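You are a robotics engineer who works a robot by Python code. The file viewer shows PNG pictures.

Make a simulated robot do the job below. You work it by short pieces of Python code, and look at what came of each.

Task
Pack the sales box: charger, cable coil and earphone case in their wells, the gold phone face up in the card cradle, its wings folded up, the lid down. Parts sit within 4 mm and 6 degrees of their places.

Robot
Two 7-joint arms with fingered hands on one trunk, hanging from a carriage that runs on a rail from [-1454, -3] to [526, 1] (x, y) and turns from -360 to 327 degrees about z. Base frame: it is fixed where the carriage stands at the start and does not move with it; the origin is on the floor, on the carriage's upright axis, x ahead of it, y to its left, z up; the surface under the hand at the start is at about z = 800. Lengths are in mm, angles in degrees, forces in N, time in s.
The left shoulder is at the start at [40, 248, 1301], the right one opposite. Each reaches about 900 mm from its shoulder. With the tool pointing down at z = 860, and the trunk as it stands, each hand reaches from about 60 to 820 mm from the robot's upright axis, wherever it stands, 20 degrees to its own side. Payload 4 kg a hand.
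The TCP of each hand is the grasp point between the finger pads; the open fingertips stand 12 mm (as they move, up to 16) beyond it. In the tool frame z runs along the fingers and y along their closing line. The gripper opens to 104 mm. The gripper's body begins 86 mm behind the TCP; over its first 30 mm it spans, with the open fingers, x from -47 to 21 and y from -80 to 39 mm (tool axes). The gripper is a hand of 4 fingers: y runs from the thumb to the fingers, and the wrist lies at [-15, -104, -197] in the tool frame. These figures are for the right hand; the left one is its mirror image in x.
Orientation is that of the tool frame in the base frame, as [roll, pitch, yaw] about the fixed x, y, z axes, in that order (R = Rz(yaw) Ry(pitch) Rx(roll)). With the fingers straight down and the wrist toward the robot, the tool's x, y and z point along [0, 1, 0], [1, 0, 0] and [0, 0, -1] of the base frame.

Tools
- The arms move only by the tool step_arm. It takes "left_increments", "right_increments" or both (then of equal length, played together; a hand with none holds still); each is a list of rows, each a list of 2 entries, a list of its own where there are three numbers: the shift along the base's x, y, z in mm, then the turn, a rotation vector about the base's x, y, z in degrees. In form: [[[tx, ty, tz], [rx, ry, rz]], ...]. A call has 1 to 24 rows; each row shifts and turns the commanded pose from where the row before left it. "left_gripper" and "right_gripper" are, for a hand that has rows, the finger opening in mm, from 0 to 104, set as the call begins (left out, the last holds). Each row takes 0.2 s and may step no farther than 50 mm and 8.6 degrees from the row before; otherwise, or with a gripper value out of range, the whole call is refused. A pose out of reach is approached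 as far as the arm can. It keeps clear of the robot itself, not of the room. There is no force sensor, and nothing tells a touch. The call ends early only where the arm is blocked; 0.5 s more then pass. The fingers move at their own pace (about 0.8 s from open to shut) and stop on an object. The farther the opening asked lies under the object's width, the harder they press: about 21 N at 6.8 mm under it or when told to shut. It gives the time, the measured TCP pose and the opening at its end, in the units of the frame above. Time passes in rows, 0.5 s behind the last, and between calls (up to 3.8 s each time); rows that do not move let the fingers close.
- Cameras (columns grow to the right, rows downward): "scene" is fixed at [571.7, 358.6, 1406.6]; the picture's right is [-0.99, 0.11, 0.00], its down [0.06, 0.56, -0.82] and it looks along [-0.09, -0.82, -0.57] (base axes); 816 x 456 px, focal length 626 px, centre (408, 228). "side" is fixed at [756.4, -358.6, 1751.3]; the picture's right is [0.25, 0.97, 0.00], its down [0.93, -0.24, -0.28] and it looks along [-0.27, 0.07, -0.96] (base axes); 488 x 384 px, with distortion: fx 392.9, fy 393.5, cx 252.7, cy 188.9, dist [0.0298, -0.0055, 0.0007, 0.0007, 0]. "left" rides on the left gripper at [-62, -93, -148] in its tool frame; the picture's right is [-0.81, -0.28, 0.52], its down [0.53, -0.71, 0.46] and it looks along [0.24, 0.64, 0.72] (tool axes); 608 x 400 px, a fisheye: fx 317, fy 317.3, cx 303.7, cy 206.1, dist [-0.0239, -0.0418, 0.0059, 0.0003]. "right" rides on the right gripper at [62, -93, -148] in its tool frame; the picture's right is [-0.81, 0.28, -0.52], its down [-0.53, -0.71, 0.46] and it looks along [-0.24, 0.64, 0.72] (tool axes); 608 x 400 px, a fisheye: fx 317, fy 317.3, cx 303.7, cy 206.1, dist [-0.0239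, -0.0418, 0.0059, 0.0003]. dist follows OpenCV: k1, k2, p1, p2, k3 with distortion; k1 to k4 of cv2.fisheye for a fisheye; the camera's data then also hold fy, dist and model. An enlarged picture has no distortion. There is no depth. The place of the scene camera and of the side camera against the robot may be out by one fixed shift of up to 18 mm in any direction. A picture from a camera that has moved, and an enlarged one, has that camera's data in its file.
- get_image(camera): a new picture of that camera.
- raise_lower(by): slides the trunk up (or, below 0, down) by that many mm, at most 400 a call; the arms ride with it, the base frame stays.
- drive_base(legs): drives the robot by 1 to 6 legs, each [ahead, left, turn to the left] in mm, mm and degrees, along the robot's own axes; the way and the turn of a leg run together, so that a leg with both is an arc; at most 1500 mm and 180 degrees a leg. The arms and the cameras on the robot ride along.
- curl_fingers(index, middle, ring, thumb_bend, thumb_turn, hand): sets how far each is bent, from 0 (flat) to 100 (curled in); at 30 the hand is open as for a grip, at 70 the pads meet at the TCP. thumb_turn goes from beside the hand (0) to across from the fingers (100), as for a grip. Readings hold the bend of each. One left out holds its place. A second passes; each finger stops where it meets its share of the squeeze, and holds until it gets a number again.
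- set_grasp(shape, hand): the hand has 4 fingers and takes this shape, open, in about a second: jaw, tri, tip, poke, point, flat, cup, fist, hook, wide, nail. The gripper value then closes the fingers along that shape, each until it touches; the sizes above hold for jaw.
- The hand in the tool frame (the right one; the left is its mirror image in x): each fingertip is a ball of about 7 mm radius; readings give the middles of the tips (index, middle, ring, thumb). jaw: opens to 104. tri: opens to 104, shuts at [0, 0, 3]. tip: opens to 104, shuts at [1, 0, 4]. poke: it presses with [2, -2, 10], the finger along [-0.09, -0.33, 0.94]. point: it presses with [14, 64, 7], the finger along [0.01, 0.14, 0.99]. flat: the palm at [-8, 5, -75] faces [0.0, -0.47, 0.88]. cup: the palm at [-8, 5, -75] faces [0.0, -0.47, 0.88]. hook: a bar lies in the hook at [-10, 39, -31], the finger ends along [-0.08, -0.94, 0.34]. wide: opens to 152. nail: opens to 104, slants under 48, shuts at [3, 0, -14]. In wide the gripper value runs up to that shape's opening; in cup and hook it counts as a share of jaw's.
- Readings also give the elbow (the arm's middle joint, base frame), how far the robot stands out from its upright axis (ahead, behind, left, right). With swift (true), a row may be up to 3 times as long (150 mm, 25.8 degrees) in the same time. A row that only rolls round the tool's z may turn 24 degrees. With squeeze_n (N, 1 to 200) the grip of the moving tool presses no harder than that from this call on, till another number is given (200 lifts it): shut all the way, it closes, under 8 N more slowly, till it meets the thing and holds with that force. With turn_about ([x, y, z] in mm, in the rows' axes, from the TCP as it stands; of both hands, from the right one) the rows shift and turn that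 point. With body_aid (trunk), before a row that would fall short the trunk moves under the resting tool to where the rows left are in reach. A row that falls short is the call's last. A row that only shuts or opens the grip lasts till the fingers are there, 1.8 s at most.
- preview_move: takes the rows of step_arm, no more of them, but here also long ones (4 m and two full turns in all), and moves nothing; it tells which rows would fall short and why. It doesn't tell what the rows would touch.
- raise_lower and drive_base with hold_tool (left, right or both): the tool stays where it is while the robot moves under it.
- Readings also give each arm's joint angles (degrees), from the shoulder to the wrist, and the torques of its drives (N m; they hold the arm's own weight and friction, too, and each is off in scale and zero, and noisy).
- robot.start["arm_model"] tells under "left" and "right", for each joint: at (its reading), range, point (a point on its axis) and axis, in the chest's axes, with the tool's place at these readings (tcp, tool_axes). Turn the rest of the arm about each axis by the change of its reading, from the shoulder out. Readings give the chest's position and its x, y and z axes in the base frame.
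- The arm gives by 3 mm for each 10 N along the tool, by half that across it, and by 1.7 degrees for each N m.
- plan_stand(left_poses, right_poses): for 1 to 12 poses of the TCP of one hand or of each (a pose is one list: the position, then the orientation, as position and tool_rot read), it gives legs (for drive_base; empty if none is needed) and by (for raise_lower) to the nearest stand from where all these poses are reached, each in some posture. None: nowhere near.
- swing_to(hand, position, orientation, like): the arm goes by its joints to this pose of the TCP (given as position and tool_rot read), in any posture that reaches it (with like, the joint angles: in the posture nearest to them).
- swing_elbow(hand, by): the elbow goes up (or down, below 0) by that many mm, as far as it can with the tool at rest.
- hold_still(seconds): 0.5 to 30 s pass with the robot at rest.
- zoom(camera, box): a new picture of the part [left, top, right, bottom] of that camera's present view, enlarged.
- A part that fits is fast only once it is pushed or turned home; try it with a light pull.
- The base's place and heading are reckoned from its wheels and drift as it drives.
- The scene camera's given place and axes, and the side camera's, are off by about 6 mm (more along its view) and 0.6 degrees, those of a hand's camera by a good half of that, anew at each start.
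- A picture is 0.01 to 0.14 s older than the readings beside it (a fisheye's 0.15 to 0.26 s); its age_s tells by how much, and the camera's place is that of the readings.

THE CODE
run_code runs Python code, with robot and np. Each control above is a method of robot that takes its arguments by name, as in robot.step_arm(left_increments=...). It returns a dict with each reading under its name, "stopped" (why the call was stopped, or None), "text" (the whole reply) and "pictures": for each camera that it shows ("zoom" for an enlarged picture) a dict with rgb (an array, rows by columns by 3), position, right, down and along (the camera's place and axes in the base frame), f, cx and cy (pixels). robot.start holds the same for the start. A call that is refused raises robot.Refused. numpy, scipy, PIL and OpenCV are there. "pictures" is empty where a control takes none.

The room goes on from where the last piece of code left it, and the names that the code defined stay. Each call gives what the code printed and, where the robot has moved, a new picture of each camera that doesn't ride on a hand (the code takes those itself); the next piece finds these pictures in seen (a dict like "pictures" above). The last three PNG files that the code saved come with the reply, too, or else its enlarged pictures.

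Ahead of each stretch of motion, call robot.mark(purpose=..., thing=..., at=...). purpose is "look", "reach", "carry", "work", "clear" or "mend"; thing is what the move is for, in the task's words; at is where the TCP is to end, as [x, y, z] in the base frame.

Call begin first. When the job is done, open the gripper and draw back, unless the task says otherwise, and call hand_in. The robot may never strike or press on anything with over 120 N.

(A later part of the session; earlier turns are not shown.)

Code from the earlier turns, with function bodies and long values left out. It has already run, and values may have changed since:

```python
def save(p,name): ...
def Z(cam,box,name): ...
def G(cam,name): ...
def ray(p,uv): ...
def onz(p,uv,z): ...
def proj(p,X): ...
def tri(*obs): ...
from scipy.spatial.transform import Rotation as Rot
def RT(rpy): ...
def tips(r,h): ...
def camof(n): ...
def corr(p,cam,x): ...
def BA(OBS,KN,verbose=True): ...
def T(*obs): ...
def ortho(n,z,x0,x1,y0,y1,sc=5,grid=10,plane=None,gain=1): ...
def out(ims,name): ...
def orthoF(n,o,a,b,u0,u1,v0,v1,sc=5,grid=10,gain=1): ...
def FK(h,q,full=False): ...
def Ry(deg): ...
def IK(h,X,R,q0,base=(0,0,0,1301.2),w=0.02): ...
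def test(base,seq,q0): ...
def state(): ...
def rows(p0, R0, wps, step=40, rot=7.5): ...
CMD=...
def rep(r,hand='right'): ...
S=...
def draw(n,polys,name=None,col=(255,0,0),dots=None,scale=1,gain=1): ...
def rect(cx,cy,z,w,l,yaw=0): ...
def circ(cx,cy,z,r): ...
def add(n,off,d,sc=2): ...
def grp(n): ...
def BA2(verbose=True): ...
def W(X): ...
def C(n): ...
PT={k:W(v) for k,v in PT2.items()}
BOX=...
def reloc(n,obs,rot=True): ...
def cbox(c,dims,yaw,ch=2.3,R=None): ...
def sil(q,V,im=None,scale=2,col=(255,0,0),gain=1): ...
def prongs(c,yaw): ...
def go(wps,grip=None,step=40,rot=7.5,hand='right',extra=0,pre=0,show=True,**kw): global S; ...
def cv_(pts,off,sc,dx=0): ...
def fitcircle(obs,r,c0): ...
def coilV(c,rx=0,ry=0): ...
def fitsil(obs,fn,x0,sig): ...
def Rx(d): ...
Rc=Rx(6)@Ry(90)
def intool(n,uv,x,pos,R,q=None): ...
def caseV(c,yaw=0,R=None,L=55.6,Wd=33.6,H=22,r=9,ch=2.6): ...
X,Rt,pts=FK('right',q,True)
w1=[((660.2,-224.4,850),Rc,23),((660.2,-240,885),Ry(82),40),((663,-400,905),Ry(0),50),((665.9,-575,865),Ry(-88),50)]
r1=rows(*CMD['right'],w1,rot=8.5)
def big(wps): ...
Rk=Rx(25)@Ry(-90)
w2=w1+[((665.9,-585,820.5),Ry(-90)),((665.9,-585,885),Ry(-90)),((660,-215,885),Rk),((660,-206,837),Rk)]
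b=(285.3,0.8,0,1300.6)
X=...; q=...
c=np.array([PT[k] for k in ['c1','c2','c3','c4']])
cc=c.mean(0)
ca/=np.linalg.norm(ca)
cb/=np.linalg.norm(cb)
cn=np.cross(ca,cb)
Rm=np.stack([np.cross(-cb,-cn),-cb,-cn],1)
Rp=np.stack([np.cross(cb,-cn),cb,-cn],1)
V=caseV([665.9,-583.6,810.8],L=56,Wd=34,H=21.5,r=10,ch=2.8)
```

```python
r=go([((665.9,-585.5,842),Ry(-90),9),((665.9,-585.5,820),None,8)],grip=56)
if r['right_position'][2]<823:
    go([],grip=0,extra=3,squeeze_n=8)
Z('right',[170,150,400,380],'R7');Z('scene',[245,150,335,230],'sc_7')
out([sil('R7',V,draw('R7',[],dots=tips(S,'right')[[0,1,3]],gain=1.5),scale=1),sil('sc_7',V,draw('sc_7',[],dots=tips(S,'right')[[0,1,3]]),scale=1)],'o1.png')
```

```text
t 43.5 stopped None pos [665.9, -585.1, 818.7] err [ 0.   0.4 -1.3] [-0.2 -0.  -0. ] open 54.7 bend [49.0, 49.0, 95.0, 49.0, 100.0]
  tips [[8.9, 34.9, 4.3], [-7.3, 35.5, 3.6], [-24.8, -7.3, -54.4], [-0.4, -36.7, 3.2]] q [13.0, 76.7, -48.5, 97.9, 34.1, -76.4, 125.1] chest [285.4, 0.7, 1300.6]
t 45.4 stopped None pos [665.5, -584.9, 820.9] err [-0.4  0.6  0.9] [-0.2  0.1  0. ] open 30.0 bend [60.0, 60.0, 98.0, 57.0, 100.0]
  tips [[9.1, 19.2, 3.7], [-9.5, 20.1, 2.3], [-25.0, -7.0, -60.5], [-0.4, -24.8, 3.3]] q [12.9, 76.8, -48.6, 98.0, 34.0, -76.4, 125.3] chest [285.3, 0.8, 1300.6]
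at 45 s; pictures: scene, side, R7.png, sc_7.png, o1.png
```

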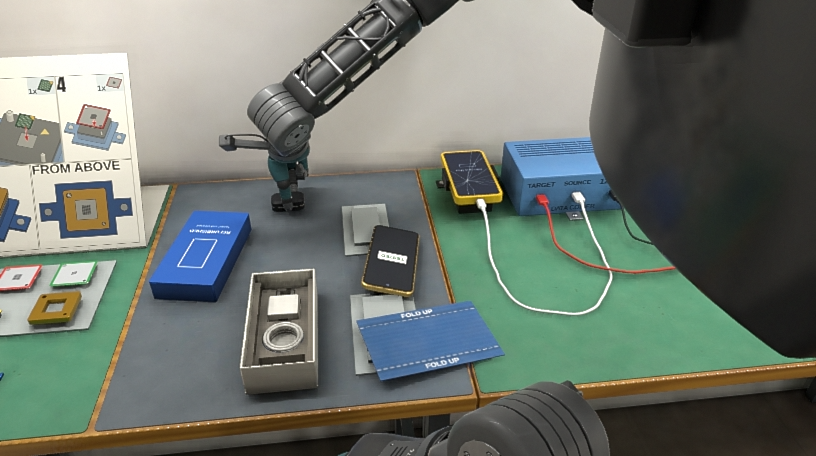

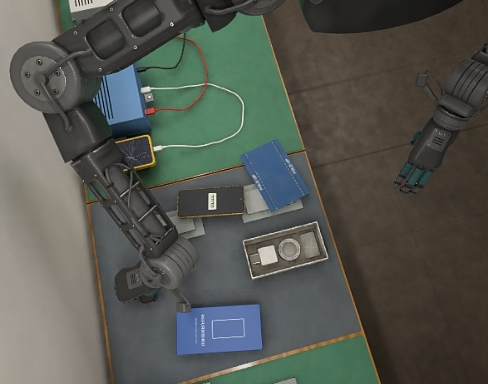

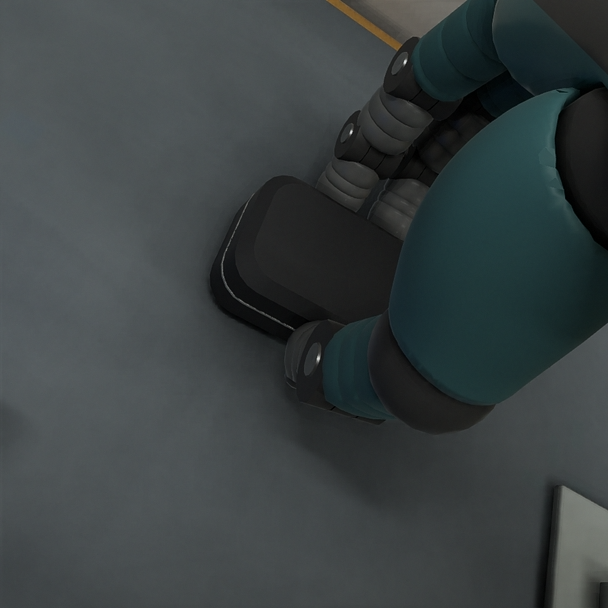

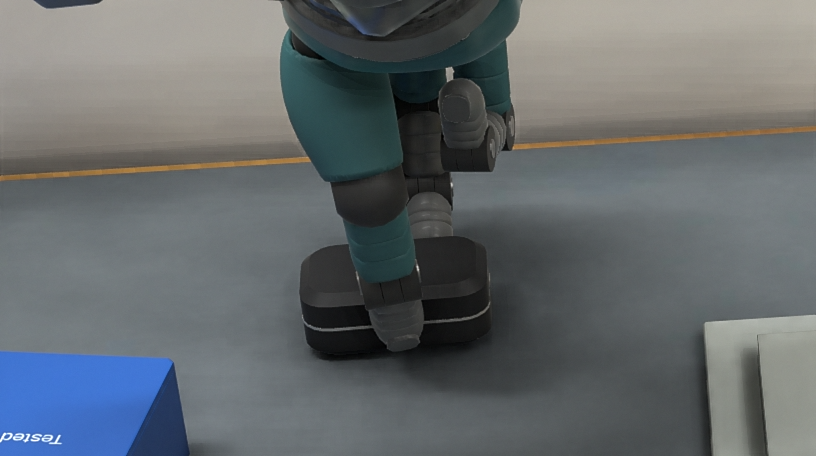

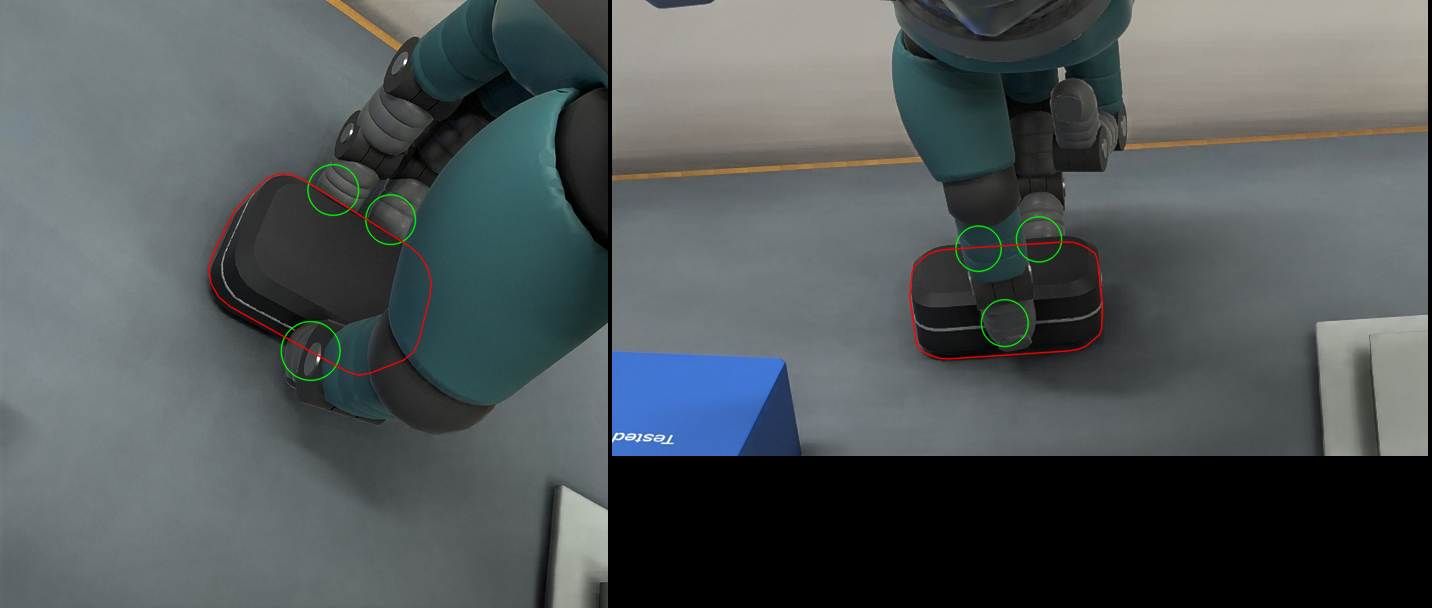

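```python
Rk=Rx(24)@Ry(-90)
robot.mark(purpose='carry',thing='earphone case',at=[660.9,-209.4,839.3])
go([((665.9,-585.5,845),None,12),((665,-555,888),None,27),((661,-245,890),Rk,39),((660.9,-211,876),None,19),((660.9,-210,851),None,12)])
Z('right',[170,150,400,380],'R8');Z('scene',[240,305,330,385],'sc_8');Z('left',[310,0,410,80],'L8');Z('side',[270,215,335,275],'sd_8')
def CV(c,rx=24,yaw=0,ry=0): return caseV(c,R=Rot.from_euler('xyz',[rx,ry,yaw],degrees=True).as_matrix(),L=56,Wd=34,H=21.5,r=10,ch=2.8)
V=CV([660.2,-204.3,844.2])
out([sil('R8',V,draw('R8',BOX,gain=1.5),scale=1),sil('sc_8',V,draw('sc_8',BOX,gain=1.3),scale=1)],'o1.png')
out([sil('L8',V,draw('L8',BOX,gain=1.5),scale=1),sil('sd_8',V,draw('sd_8',BOX,gain=1.3),scale=1)],'o2.png')
```

```text
t 49.4 stopped None pos [659.1, -209.7, 851.4] err [-1.8  0.3  0.4] [-0.3  0.2 -0.1] open 28.6 bend [60.0, 60.0, 100.0, 57.0, 100.0]
  tips [[9.1, 19.2, 3.7], [-9.5, 20.1, 2.3], [-25.0, -3.3, -66.5], [-0.4, -24.8, 3.3]] q [22.5, 48.1, -53.7, 119.0, 38.4, -101.7, 145.6] chest [285.3, 0.8, 1300.6]
at 49 s; pictures: scene, side, sd_8.png, o1.png, o2.png
```

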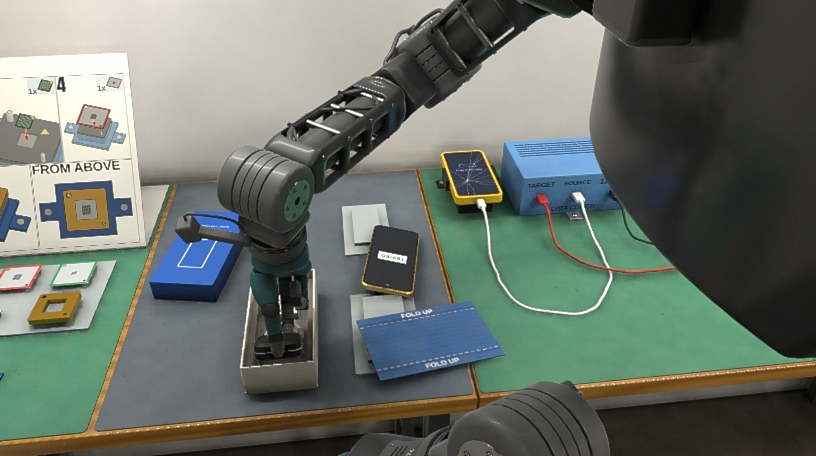

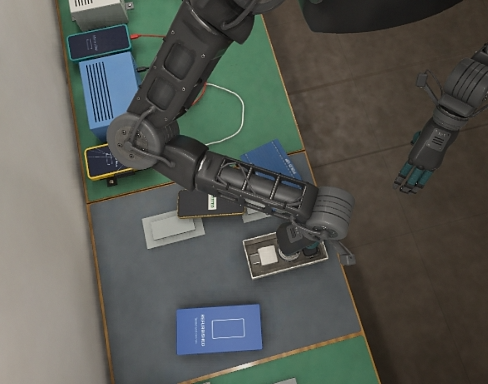

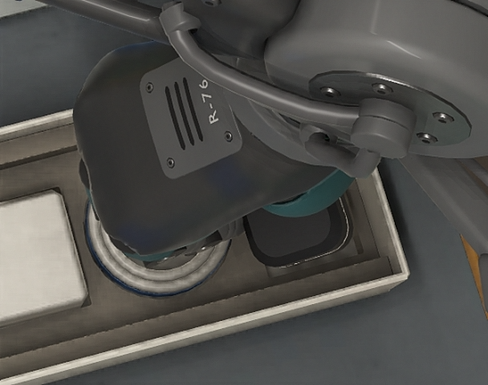

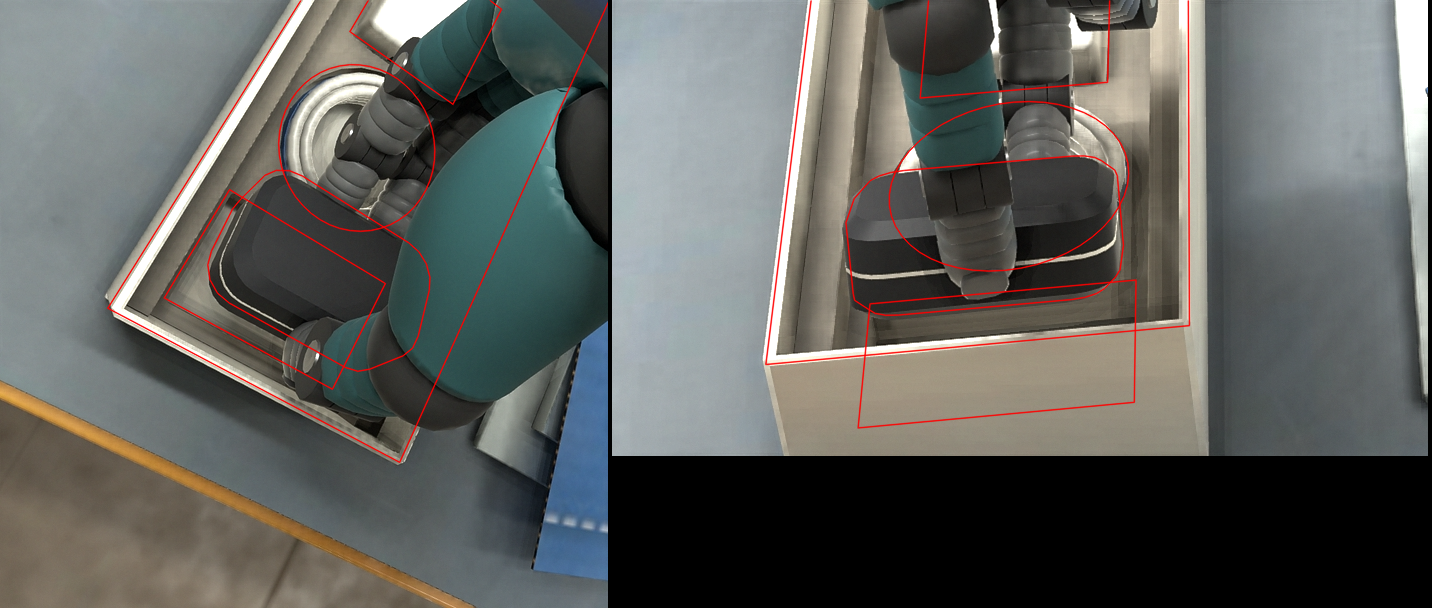

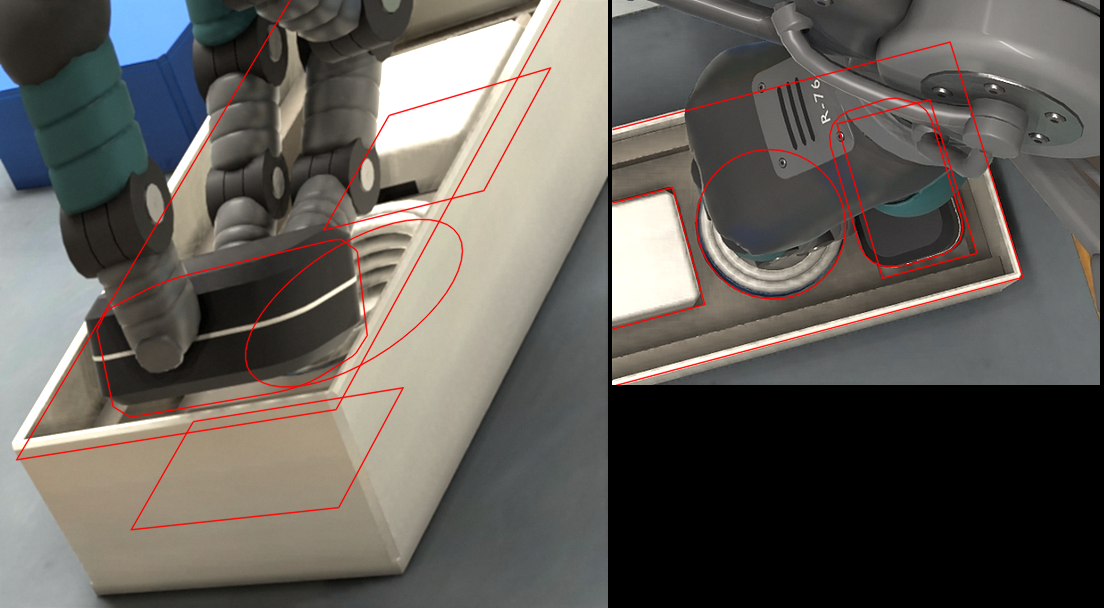

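```python
go([((660.3,-209.3,839.5),None,4)])
Z('scene',[240,305,330,385],'sc_8');Z('right',[170,150,400,380],'R8')
V=CV([660.2,-203.6,832.7])
out([sil('R8',V,draw('R8',BOX,gain=1.5),scale=1),sil('sc_8',V,draw('sc_8',BOX,gain=1.3),scale=1)],'o1.png')
```

```text
t 50.5 stopped None pos [660.9, -206.9, 838.7] err [ 0.6  2.4 -0.8] [-0.2  0.1 -0.1] open 28.6 bend [60.0, 60.0, 100.0, 57.0, 100.0]
  tips [[9.1, 19.2, 3.7], [-9.5, 20.1, 2.3], [-25.0, -3.3, -66.5], [-0.4, -24.8, 3.3]] q [21.9, 47.6, -54.3, 117.5, 37.4, -100.4, 145.3] chest [285.3, 0.8, 1300.6]
at 50 s; pictures: scene, side, sc_8.png, R8.png, o1.png
```

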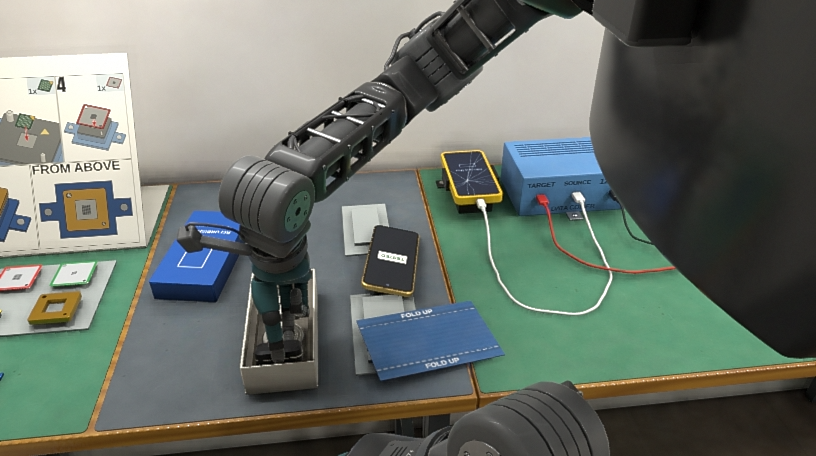

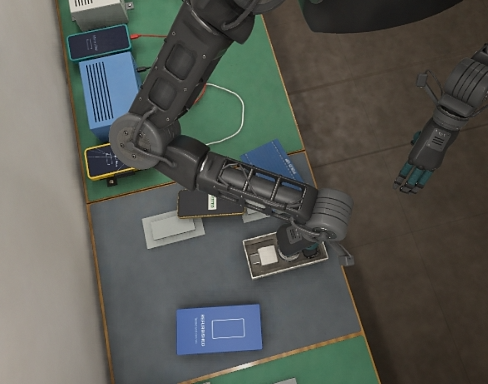

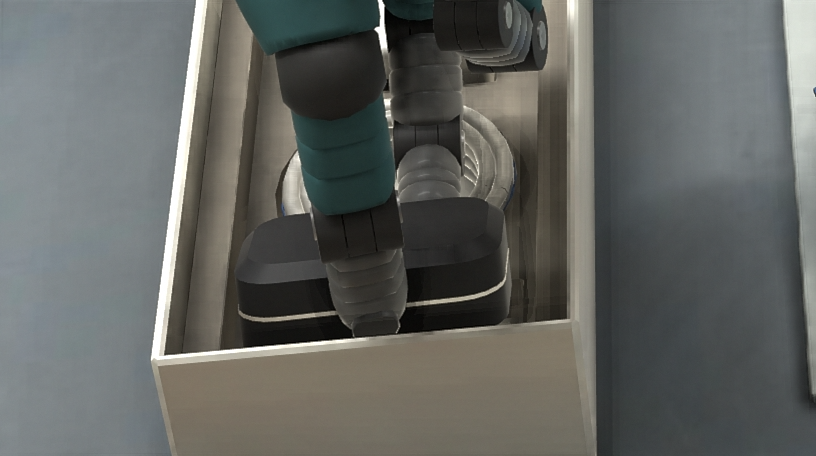

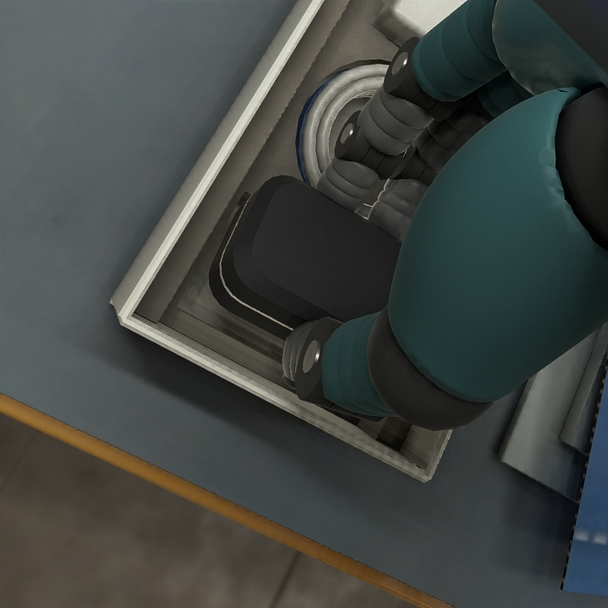

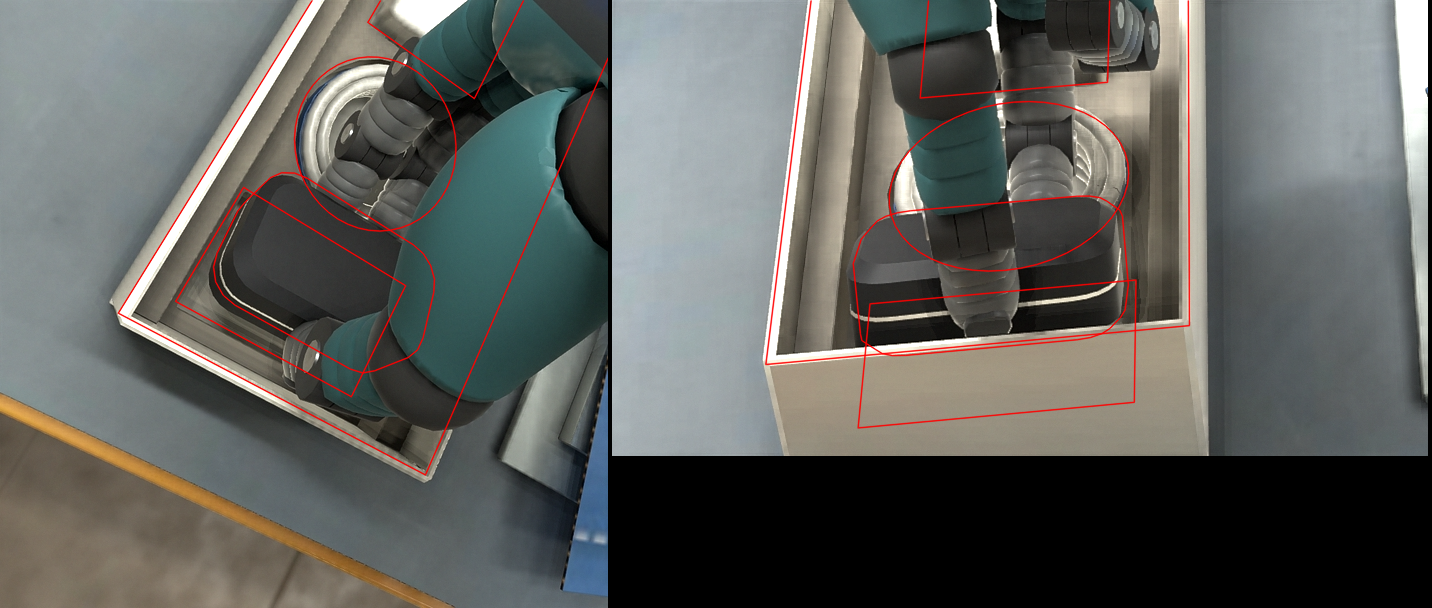

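```python
go([((659.0,-209.3,839.3),None,4)])
robot.mark(purpose='clear',thing='earphone case',at=[659,-209.3,839.3])
S=robot.curl_fingers(index=56.5,middle=56.5,thumb_bend=53.5,hand='right'); rep(S)
Z('scene',[240,305,330,385],'sc_8');Z('right',[170,150,400,380],'R8');Z('side',[270,215,335,275],'sd_8')
V=CV([660.2,-196.3,814.8],0)
out([sil('R8',V,draw('R8',BOX,gain=1.5),scale=1),sil('sc_8',V,draw('sc_8',BOX,gain=1.3),scale=1)],'o1.png')
```

```text
t 51.0 stopped None pos [659.6, -208.3, 838.7] err [ 0.6  1.  -0.6] [-0.3  0.1 -0.1] open 28.6 bend [60.0, 60.0, 100.0, 57.0, 100.0]
  tips [[9.1, 19.2, 3.7], [-9.5, 20.1, 2.3], [-25.0, -3.3, -66.5], [-0.4, -24.8, 3.3]] q [21.8, 47.6, -54.3, 117.7, 37.3, -100.4, 145.4] chest [285.3, 0.8, 1300.6]
t 52.3 stopped None pos [658.8, -207.6, 840.6] err [-0.2  1.7  1.3] [-0.3  0.1 -0.1] open 36.2 bend [57.0, 55.0, 100.0, 56.0, 100.0]
  tips [[9.1, 24.2, 3.6], [-9.7, 26.0, 3.6], [-25.0, -3.3, -66.5], [0.7, -27.1, 3.3]] q [21.9, 47.6, -54.3, 117.8, 37.3, -100.6, 145.4] chest [285.3, 0.8, 1300.7]
at 52 s; pictures: scene, side, R8.png, sd_8.png, o1.png
```

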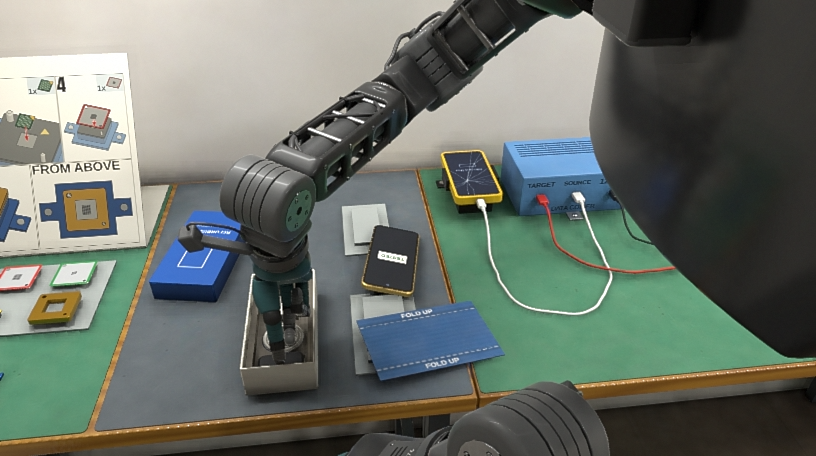

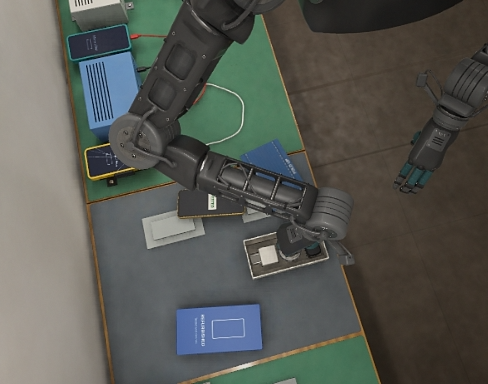

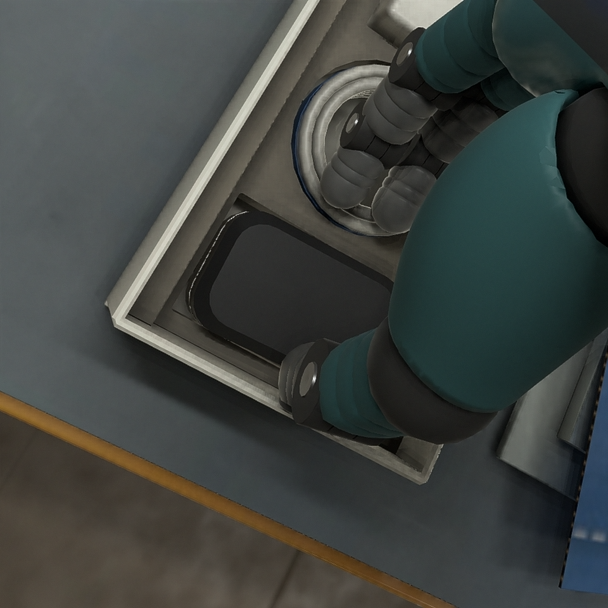

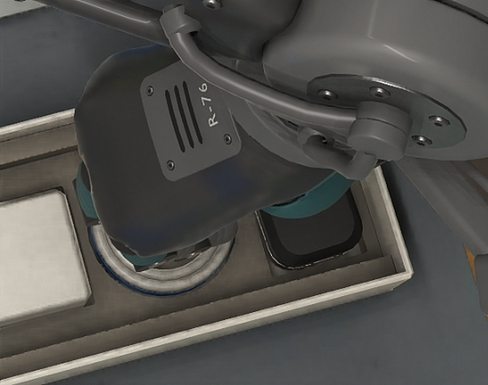

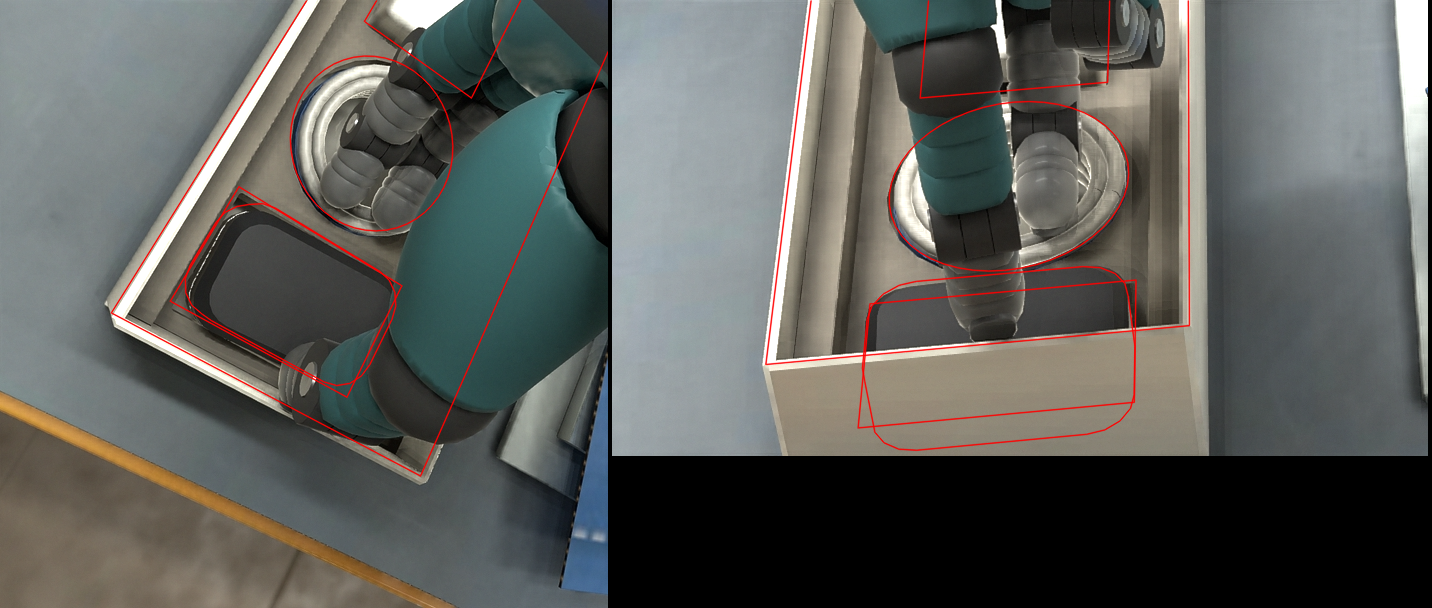

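```python
for b in [(285,1,0,1300),(285,1,0,1380),(285,1,0,1440),(200,1,0,1300),(200,1,0,1380)]:
    q=np.array(S['right_joint angles']); print(b)
    for X,R in [((640,-215,900),Rx(18)@Ry(-88)),((560,-222,890),Rx(9)@Ry(-82)),(cc+[0,0,60],Rm),(cc,Rm),(cc+[0,0,70],Rm),((560,-245,890),Ry(-40)),((660,-259,850),Ry(0)),((500,-397,815),Rot.from_euler('y',-10,degrees=True).as_matrix()@Ry(-11)),((787,-444,825),Ry(-11))]:
        q,e,el=IK('right',X,R,q,b); print('  ',np.round(X),q.round(0),round(e,1),el.round(0))
```

```text
(285, 1, 0, 1300)
   [ 640 -215  900] [  46.   55.  -76.  128.   49. -104.  158.] 0.0 [ 479. -498. 1159.]
   [ 560 -222  890] [  48.   55.  -92.  138.   39. -111.  167.] 0.0 [ 479. -497. 1159.]
   [ 470. -231.  869.] [  38.   57. -106.  144.   15. -115.  172.] 22.6 [ 443. -504. 1137.]
   [ 470. -231.  809.] [  29.   51. -103.  133.   10. -115.  172.] 6.9 [ 432. -479. 1097.]
   [ 470. -231.  879.] [  40.   57. -106.  144.   18. -115.  172.] 26.6 [ 449. -502. 1140.]
   [ 560 -245  890] [  38.   64.  -93.  144.    5. -103.  124.] 4.0 [ 426. -527. 1166.]
   [ 660 -259  850] [ 41.  73. -89. 130.   6. -57.  86.] 0.0 [ 406. -550. 1209.]
   [ 500 -397  815] [ 15.  94. -98. 130. -50. -56. 137.] 0.0 [ 323. -573. 1291.]
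   [ 787 -444  825] [ 49.  74. -87.  98.  29. -34.  71.] 0.0 [ 415. -551. 1225.]
(285, 1, 0, 1380)
   [ 640 -215  900] [  25.   49.  -63.  118.   33. -101.  149.] 0.0 [ 435. -473. 1172.]
   [ 560 -222  890] [  14.   49.  -67.  127.   16. -109.  150.] 0.0 [ 394. -474. 1156.]
   [ 470. -231.  869.] [-39.  23. -34. 128. -42. -99. 119.] 0.0 [ 152. -359. 1127.]
   [ 470. -231.  809.] [-40.  16. -29. 117. -45. -88. 119.] 0.0 [ 142. -321. 1121.]
   [ 470. -231.  879.] [-46.  13. -28. 130. -49. -92. 110.] 0.0 [ 115. -307. 1138.]
   [ 560 -245  890] [-33.  32. -26. 132. -27. -82.  82.] 0.0 [ 196. -408. 1127.]
   [ 660 -259  850] [-14.  50. -32. 117.   0. -51.  57.] 0.0 [ 298. -487. 1161.]
   [ 500 -397  815] [-29.  79. -53. 115. -53. -51. 135.] 0.0 [ 299. -561. 1294.]
   [ 787 -444  825] [ 26.  63. -64.  85.  22. -30.  66.] 0.0 [ 412. -525. 1233.]
(285, 1, 0, 1440)
   [ 640 -215  900] [ 13.  41. -54. 109.  22. -97. 141.] 0.0 [ 400. -443. 1190.]
   [ 560 -222  890] [-21.  20. -29. 117. -20. -99. 115.] 0.0 [ 238. -346. 1142.]
   [ 470. -231.  869.] [-39.  17. -30. 117. -44. -89. 120.] 0.0 [ 146. -328. 1180.]
   [ 470. -231.  809.] [-37.  13. -29. 105. -46. -81. 124.] 0.0 [ 157. -306. 1167.]
   [ 470. -231.  879.] [-42.  14. -28. 119. -47. -87. 117.] 0.0 [ 133. -312. 1185.]
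   [ 560 -245  890] [-29.  33. -31. 121. -28. -77.  90.] 0.0 [ 214. -413. 1182.]
   [ 660 -259  850] [ -8.  48. -41. 106.  -6. -44.  64.] 0.0 [ 314. -476. 1208.]
   [ 500 -397  815] [-30.  66. -48. 102. -59. -44. 135.] 0.0 [ 268. -536. 1299.]
   [ 787 -444  825] [ 30.  56. -74.  73.  15. -24.  76.] 0.0 [ 436. -501. 1268.]
(200, 1, 0, 1300)
   [ 640 -215  900] [  56.   49.  -80.  112.   54. -100.  151.] 0.0 [ 437. -474. 1173.]
   [ 560 -222  890] [  61.   51.  -96.  126.   48. -104.  161.] 0.0 [ 437. -482. 1188.]
   [ 470. -231.  869.] [  54.   50. -107.  135.   31. -115.  172.] 4.1 [ 422. -476. 1156.]
   [ 470. -231.  809.] [  25.   48.  -85.  126.   10. -115.  157.] 0.0 [ 345. -467. 1084.]
   [ 470. -231.  879.] [  56.   50. -108.  137.   32. -115.  172.] 6.1 [ 424. -479. 1164.]
   [ 560 -245  890] [  60.   61. -103.  135.   19.  -95.  124.] 0.0 [ 396. -515. 1200.]
   [ 660 -259  850] [ 57.  66. -96. 117.  18. -52.  82.] 0.0 [ 374. -530. 1209.]
   [ 500 -397  815] [ 30.  90. -98. 126. -34. -48. 126.] 0.0 [ 250. -572. 1273.]
   [ 787 -444  825] [ 58.  62. -90.  81.  42. -33.  59.] 0.0 [ 391. -520. 1205.]
(200, 1, 0, 1380)
   [ 640 -215  900] [ 38.  43. -68. 104.  39. -97. 144.] 0.0 [ 406. -449. 1185.]
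   [ 560 -222  890] [  36.   47.  -78.  115.   30. -104.  151.] 0.0 [ 387. -464. 1186.]
   [ 470. -231.  869.] [-28.  16. -29. 122. -39. -99. 108.] 0.0 [ 118. -321. 1087.]
   [ 470. -231.  809.] [-30.   7. -23. 111. -44. -87. 108.] 0.0 [ 104. -277. 1085.]
   [ 470. -231.  879.] [-34.   2. -21. 124. -49. -91.  97.] 0.0 [  82. -249. 1095.]
   [ 560 -245  890] [-23.  16. -18. 123. -26. -80.  65.] 0.0 [ 146. -328. 1079.]
   [ 660 -259  850] [ -6.  34. -23. 105.   8. -53.  35.] 0.0 [ 240. -421. 1104.]
   [ 500 -397  815] [-46.  23.  10. 111.   7. -22.  26.] 0.0 [  48. -379. 1152.]
   [ 787 -444  825] [ 14.  25.  -3.  66.  22. -45.   5.] 0.0 [ 342. -383. 1102.]
at 52 s; pictures: none, as the robot has not moved
```

```python
robot.mark(purpose='clear',thing='earphone case',at=[659,-209,950])
S=robot.raise_lower(by=110,hold_tool='left')
CMD['right']=(CMD['right'][0]+[0,0,110],CMD['right'][1]); rep(S); rep(S,'left')
robot.mark(purpose='reach',thing='card cradle',at=[466,-232,812])
S=robot.set_grasp(shape='wide',hand='right'); rep(S)
gc=cc-4*ca
w=[((560,-222,915),Rx(9)@Ry(-82)),(gc+50*cn,Rm)]
print(robot.preview_move(right_increments=rows(*CMD['right'],w+[(gc,Rm)],step=30,rot=5))['text'])
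```

```text
t 54.6 stopped None pos [659.1, -207.8, 947.8] err [ 0.1  1.5 -1.5] [-0.3  0.1 -0.1] open 40.6 bend [56.0, 56.0, 100.0, 54.0, 100.0]
  tips [[5.8, 25.7, 3.8], [-11.2, 25.0, 3.6], [-25.0, -3.3, -66.5], [-2.3, -29.4, 3.0]] q [22.6, 48.1, -55.3, 117.7, 37.8, -100.0, 145.9] chest [285.1, 0.3, 1411.4]
t 54.6 stopped None pos [545.4, 60.3, 879.5] err [ 0.4  0.3 -0.5] [-0.2  0.  -0.2] open 103.7 bend [30.0, 30.0, 30.0, 30.0, 97.0]
  tips [[-6.5, 57.7, 4.5], [11.1, 58.9, 3.8], [27.5, 59.9, -0.4], [-0.3, -59.3, 1.7]] q [-12.2, 37.9, -51.4, 121.9, -3.5, -49.8, 26.7] chest [285.1, 0.3, 1411.4]
t 55.5 stopped None pos [659.2, -207.8, 948.1] err [ 0.2  1.5 -1.2] [-0.3  0.1 -0.1] open 147.1 bend [15.0, 19.0, 21.0, 0.0, 100.0]
  tips [[5.9, 81.4, -12.0], [-11.3, 79.5, -10.6], [-27.8, 74.3, -10.4], [-1.3, -81.3, -12.9]] q [22.6, 48.1, -55.3, 117.7, 37.8, -100.0, 145.9] chest [285.1, 0.2, 1411.4]
every row is in reach
right fingertips at the last pose, as now bent (base frame): [[488.0, -309.0, 824.0], [471.0, -310.0, 821.0], [453.0, -309.0, 820.0], [446.0, -152.0, 819.0]]
at 56 s; pictures: scene, side
```

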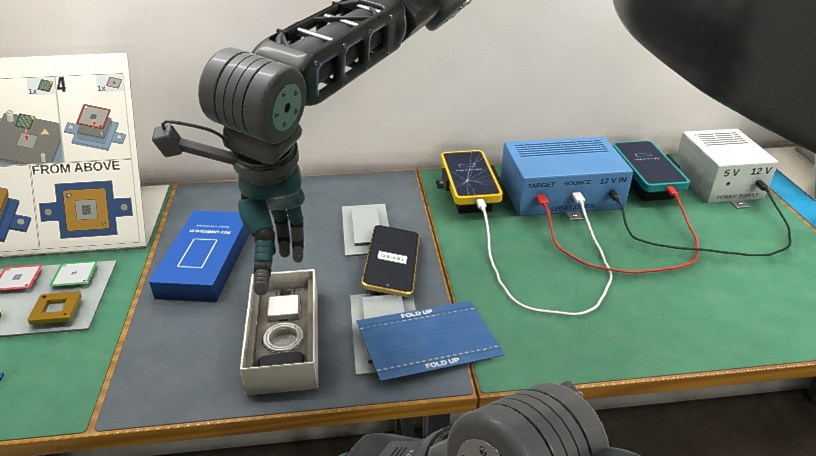

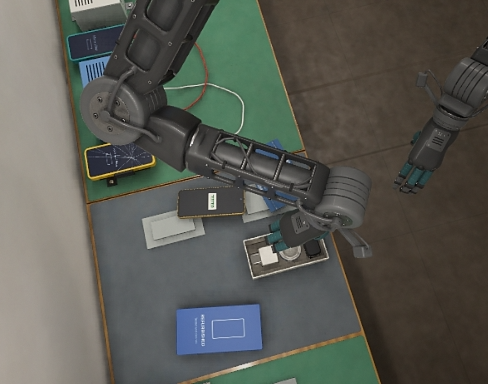

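```python
go([((560,-222,915),Rx(9)@Ry(-82)),(gc+32*cn,Rm)],grip=119,step=28,rot=5)
G('right','R9');Z('scene',[335,270,525,400],'sc_9');Z('left',[420,0,608,125],'L9');Z('side',[238,212,338,290],'sd_9')
CARD=[np.array([PT[k] for k in ['c1','c2','c3','c4']])]
out([draw('R9',CARD,dots=tips(S,'right'),scale=1.5,gain=1.3)],'o1.png')
out([draw('sc_9',CARD,dots=tips(S,'right')),draw('L9',CARD,dots=tips(S,'right'))],'o2.png')
out(ortho('sd_9',846,605,715,-360,-160,5),'o3.png')
print((tips(S,'right')-cc)@np.stack([ca,cb,cn],1))
```

```text
t 58.0 stopped None pos [460.9, -230.5, 841.4] err [-1.8  1.   0.6] [-0.3 -0.1 -0. ] open 121.0 bend [27.0, 26.0, 25.0, 2.0, 98.0]
  tips [[6.2, 66.1, -1.9], [-11.8, 67.0, -0.7], [-27.1, 66.5, -3.4], [0.3, -67.1, -3.7]] q [3.8, 44.7, -81.3, 117.7, -8.0, -108.6, 159.7] chest [285.4, -0.5, 1410.1]
[[  0.76 -64.74  35.04]
 [-17.24 -65.65  33.83]
 [-32.55 -65.14  36.51]
 [ -5.18  68.47  36.2 ]]
at 58 s; pictures: scene, side, o1.png, o2.png, o3.png
```

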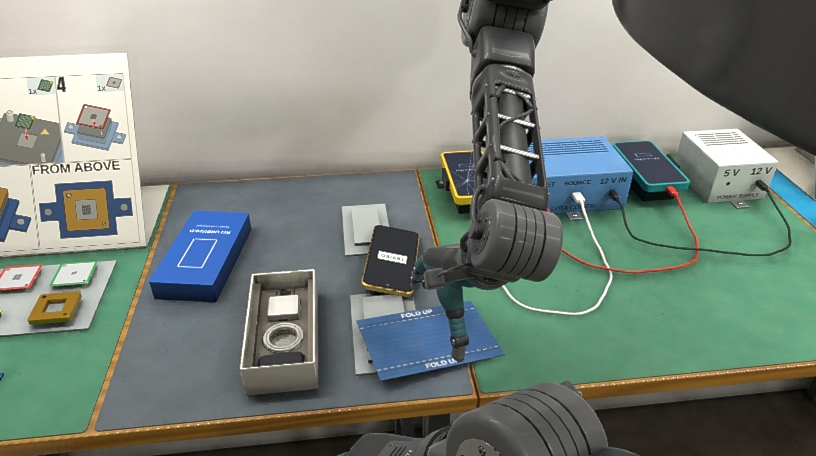

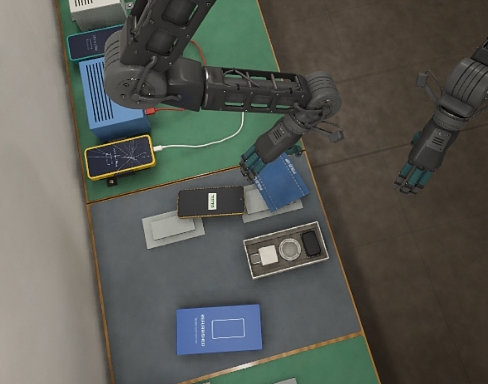

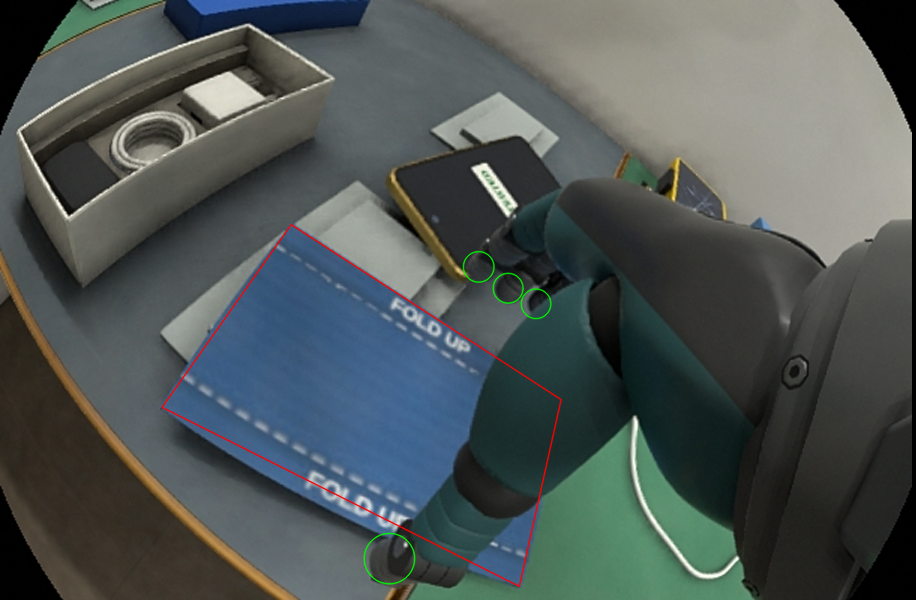

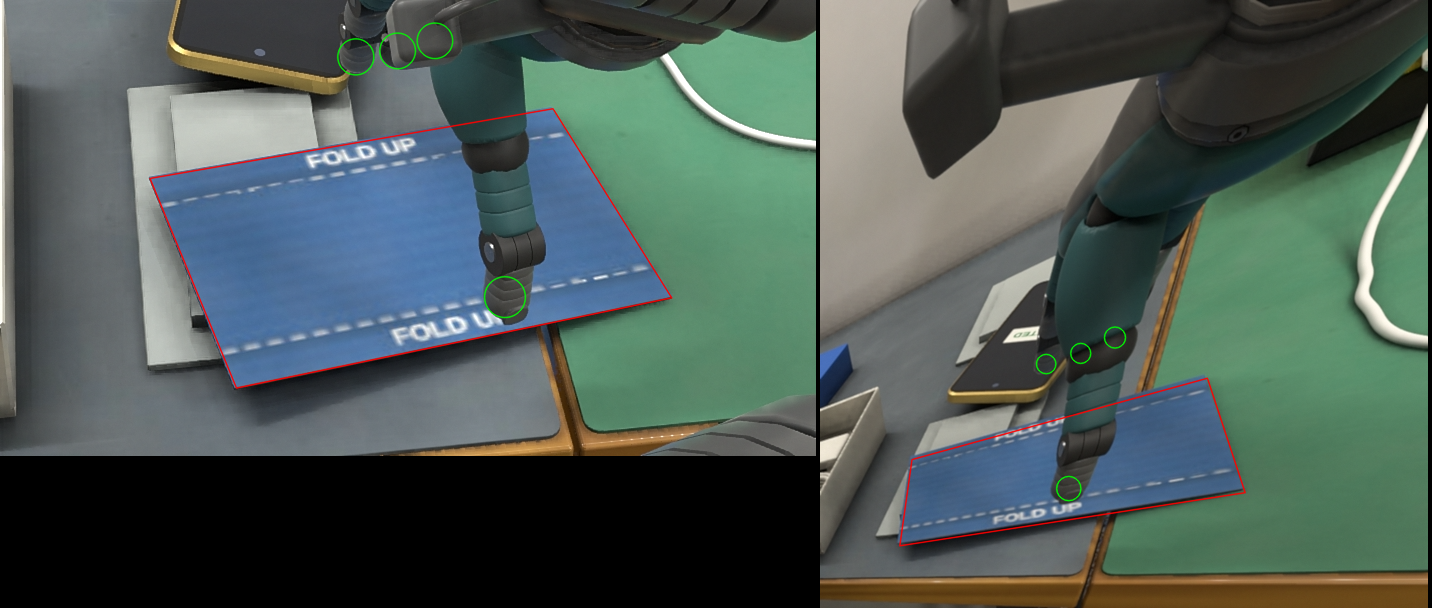

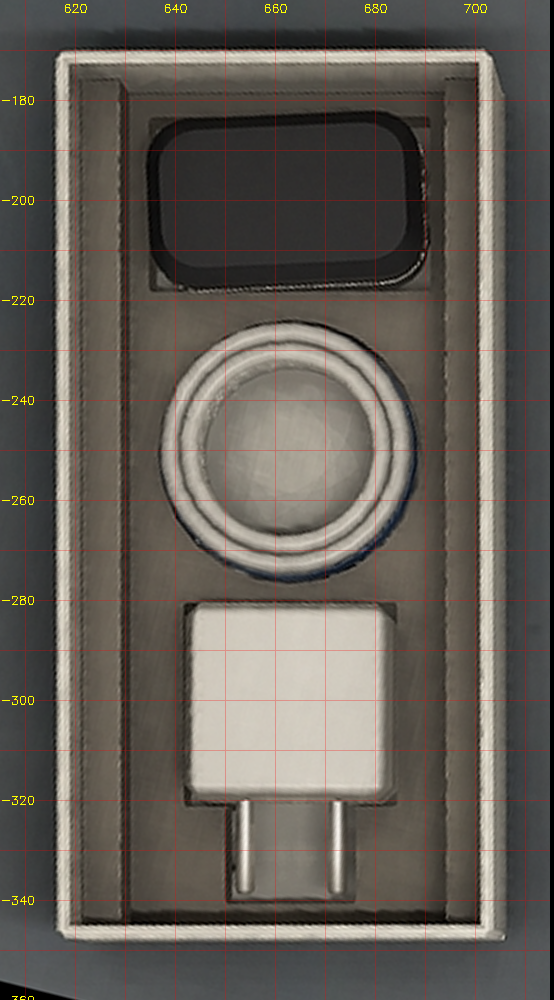

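```python
Z('right',[5,10,225,195],'R9b');Z('scene',[235,262,330,400],'sc_9b')
out([draw('R9b',[],gain=1.6),draw('sc_9b',[],gain=1.4)[:,200:620]],'o1.png')
g0=cc-3*ca-1.2*cb
go([(g0+14*cn,None,9),(g0+3.5*cn,None,4)],grip=114)
print((tips(S,'right')-cc)@np.stack([ca,cb,cn],1), tips(S,'right')[:,2])
Z('right',[240,150,420,300],'R9c');Z('scene',[415,335,495,395],'sc_9');Z('left',[470,20,608,110],'L9');Z('side',[235,135,305,205],'sd_9b')
out([draw('R9c',[],gain=1.6),draw('sc_9',[],gain=1.2)],'o2.png')
out([draw('L9',[],gain=1.3),draw('sd_9b',[],gain=1.3)],'o3.png')
```

```text
t 59.7 stopped None pos [467.6, -232.2, 813.5] err [1.  0.4 1. ] [-0.2 -0.1 -0. ] open 113.2 bend [28.0, 27.0, 27.0, 38.0, 97.0]
  tips [[6.3, 63.3, 0.1], [-10.8, 63.3, 0.1], [-27.2, 63.8, -2.1], [0.3, -63.2, -1.5]] q [-5.2, 41.0, -70.8, 111.7, -14.5, -103.3, 153.4] chest [285.4, -0.5, 1410.5]
[[  4.5  -64.31   4.5 ]
 [-12.6  -64.31   4.49]
 [-29.01 -64.81   6.67]
 [ -1.54  62.19   5.72]] [815.84 814.29 815.01 813.15]
at 60 s; pictures: scene, side, sd_9b.png, o2.png, o3.png
```

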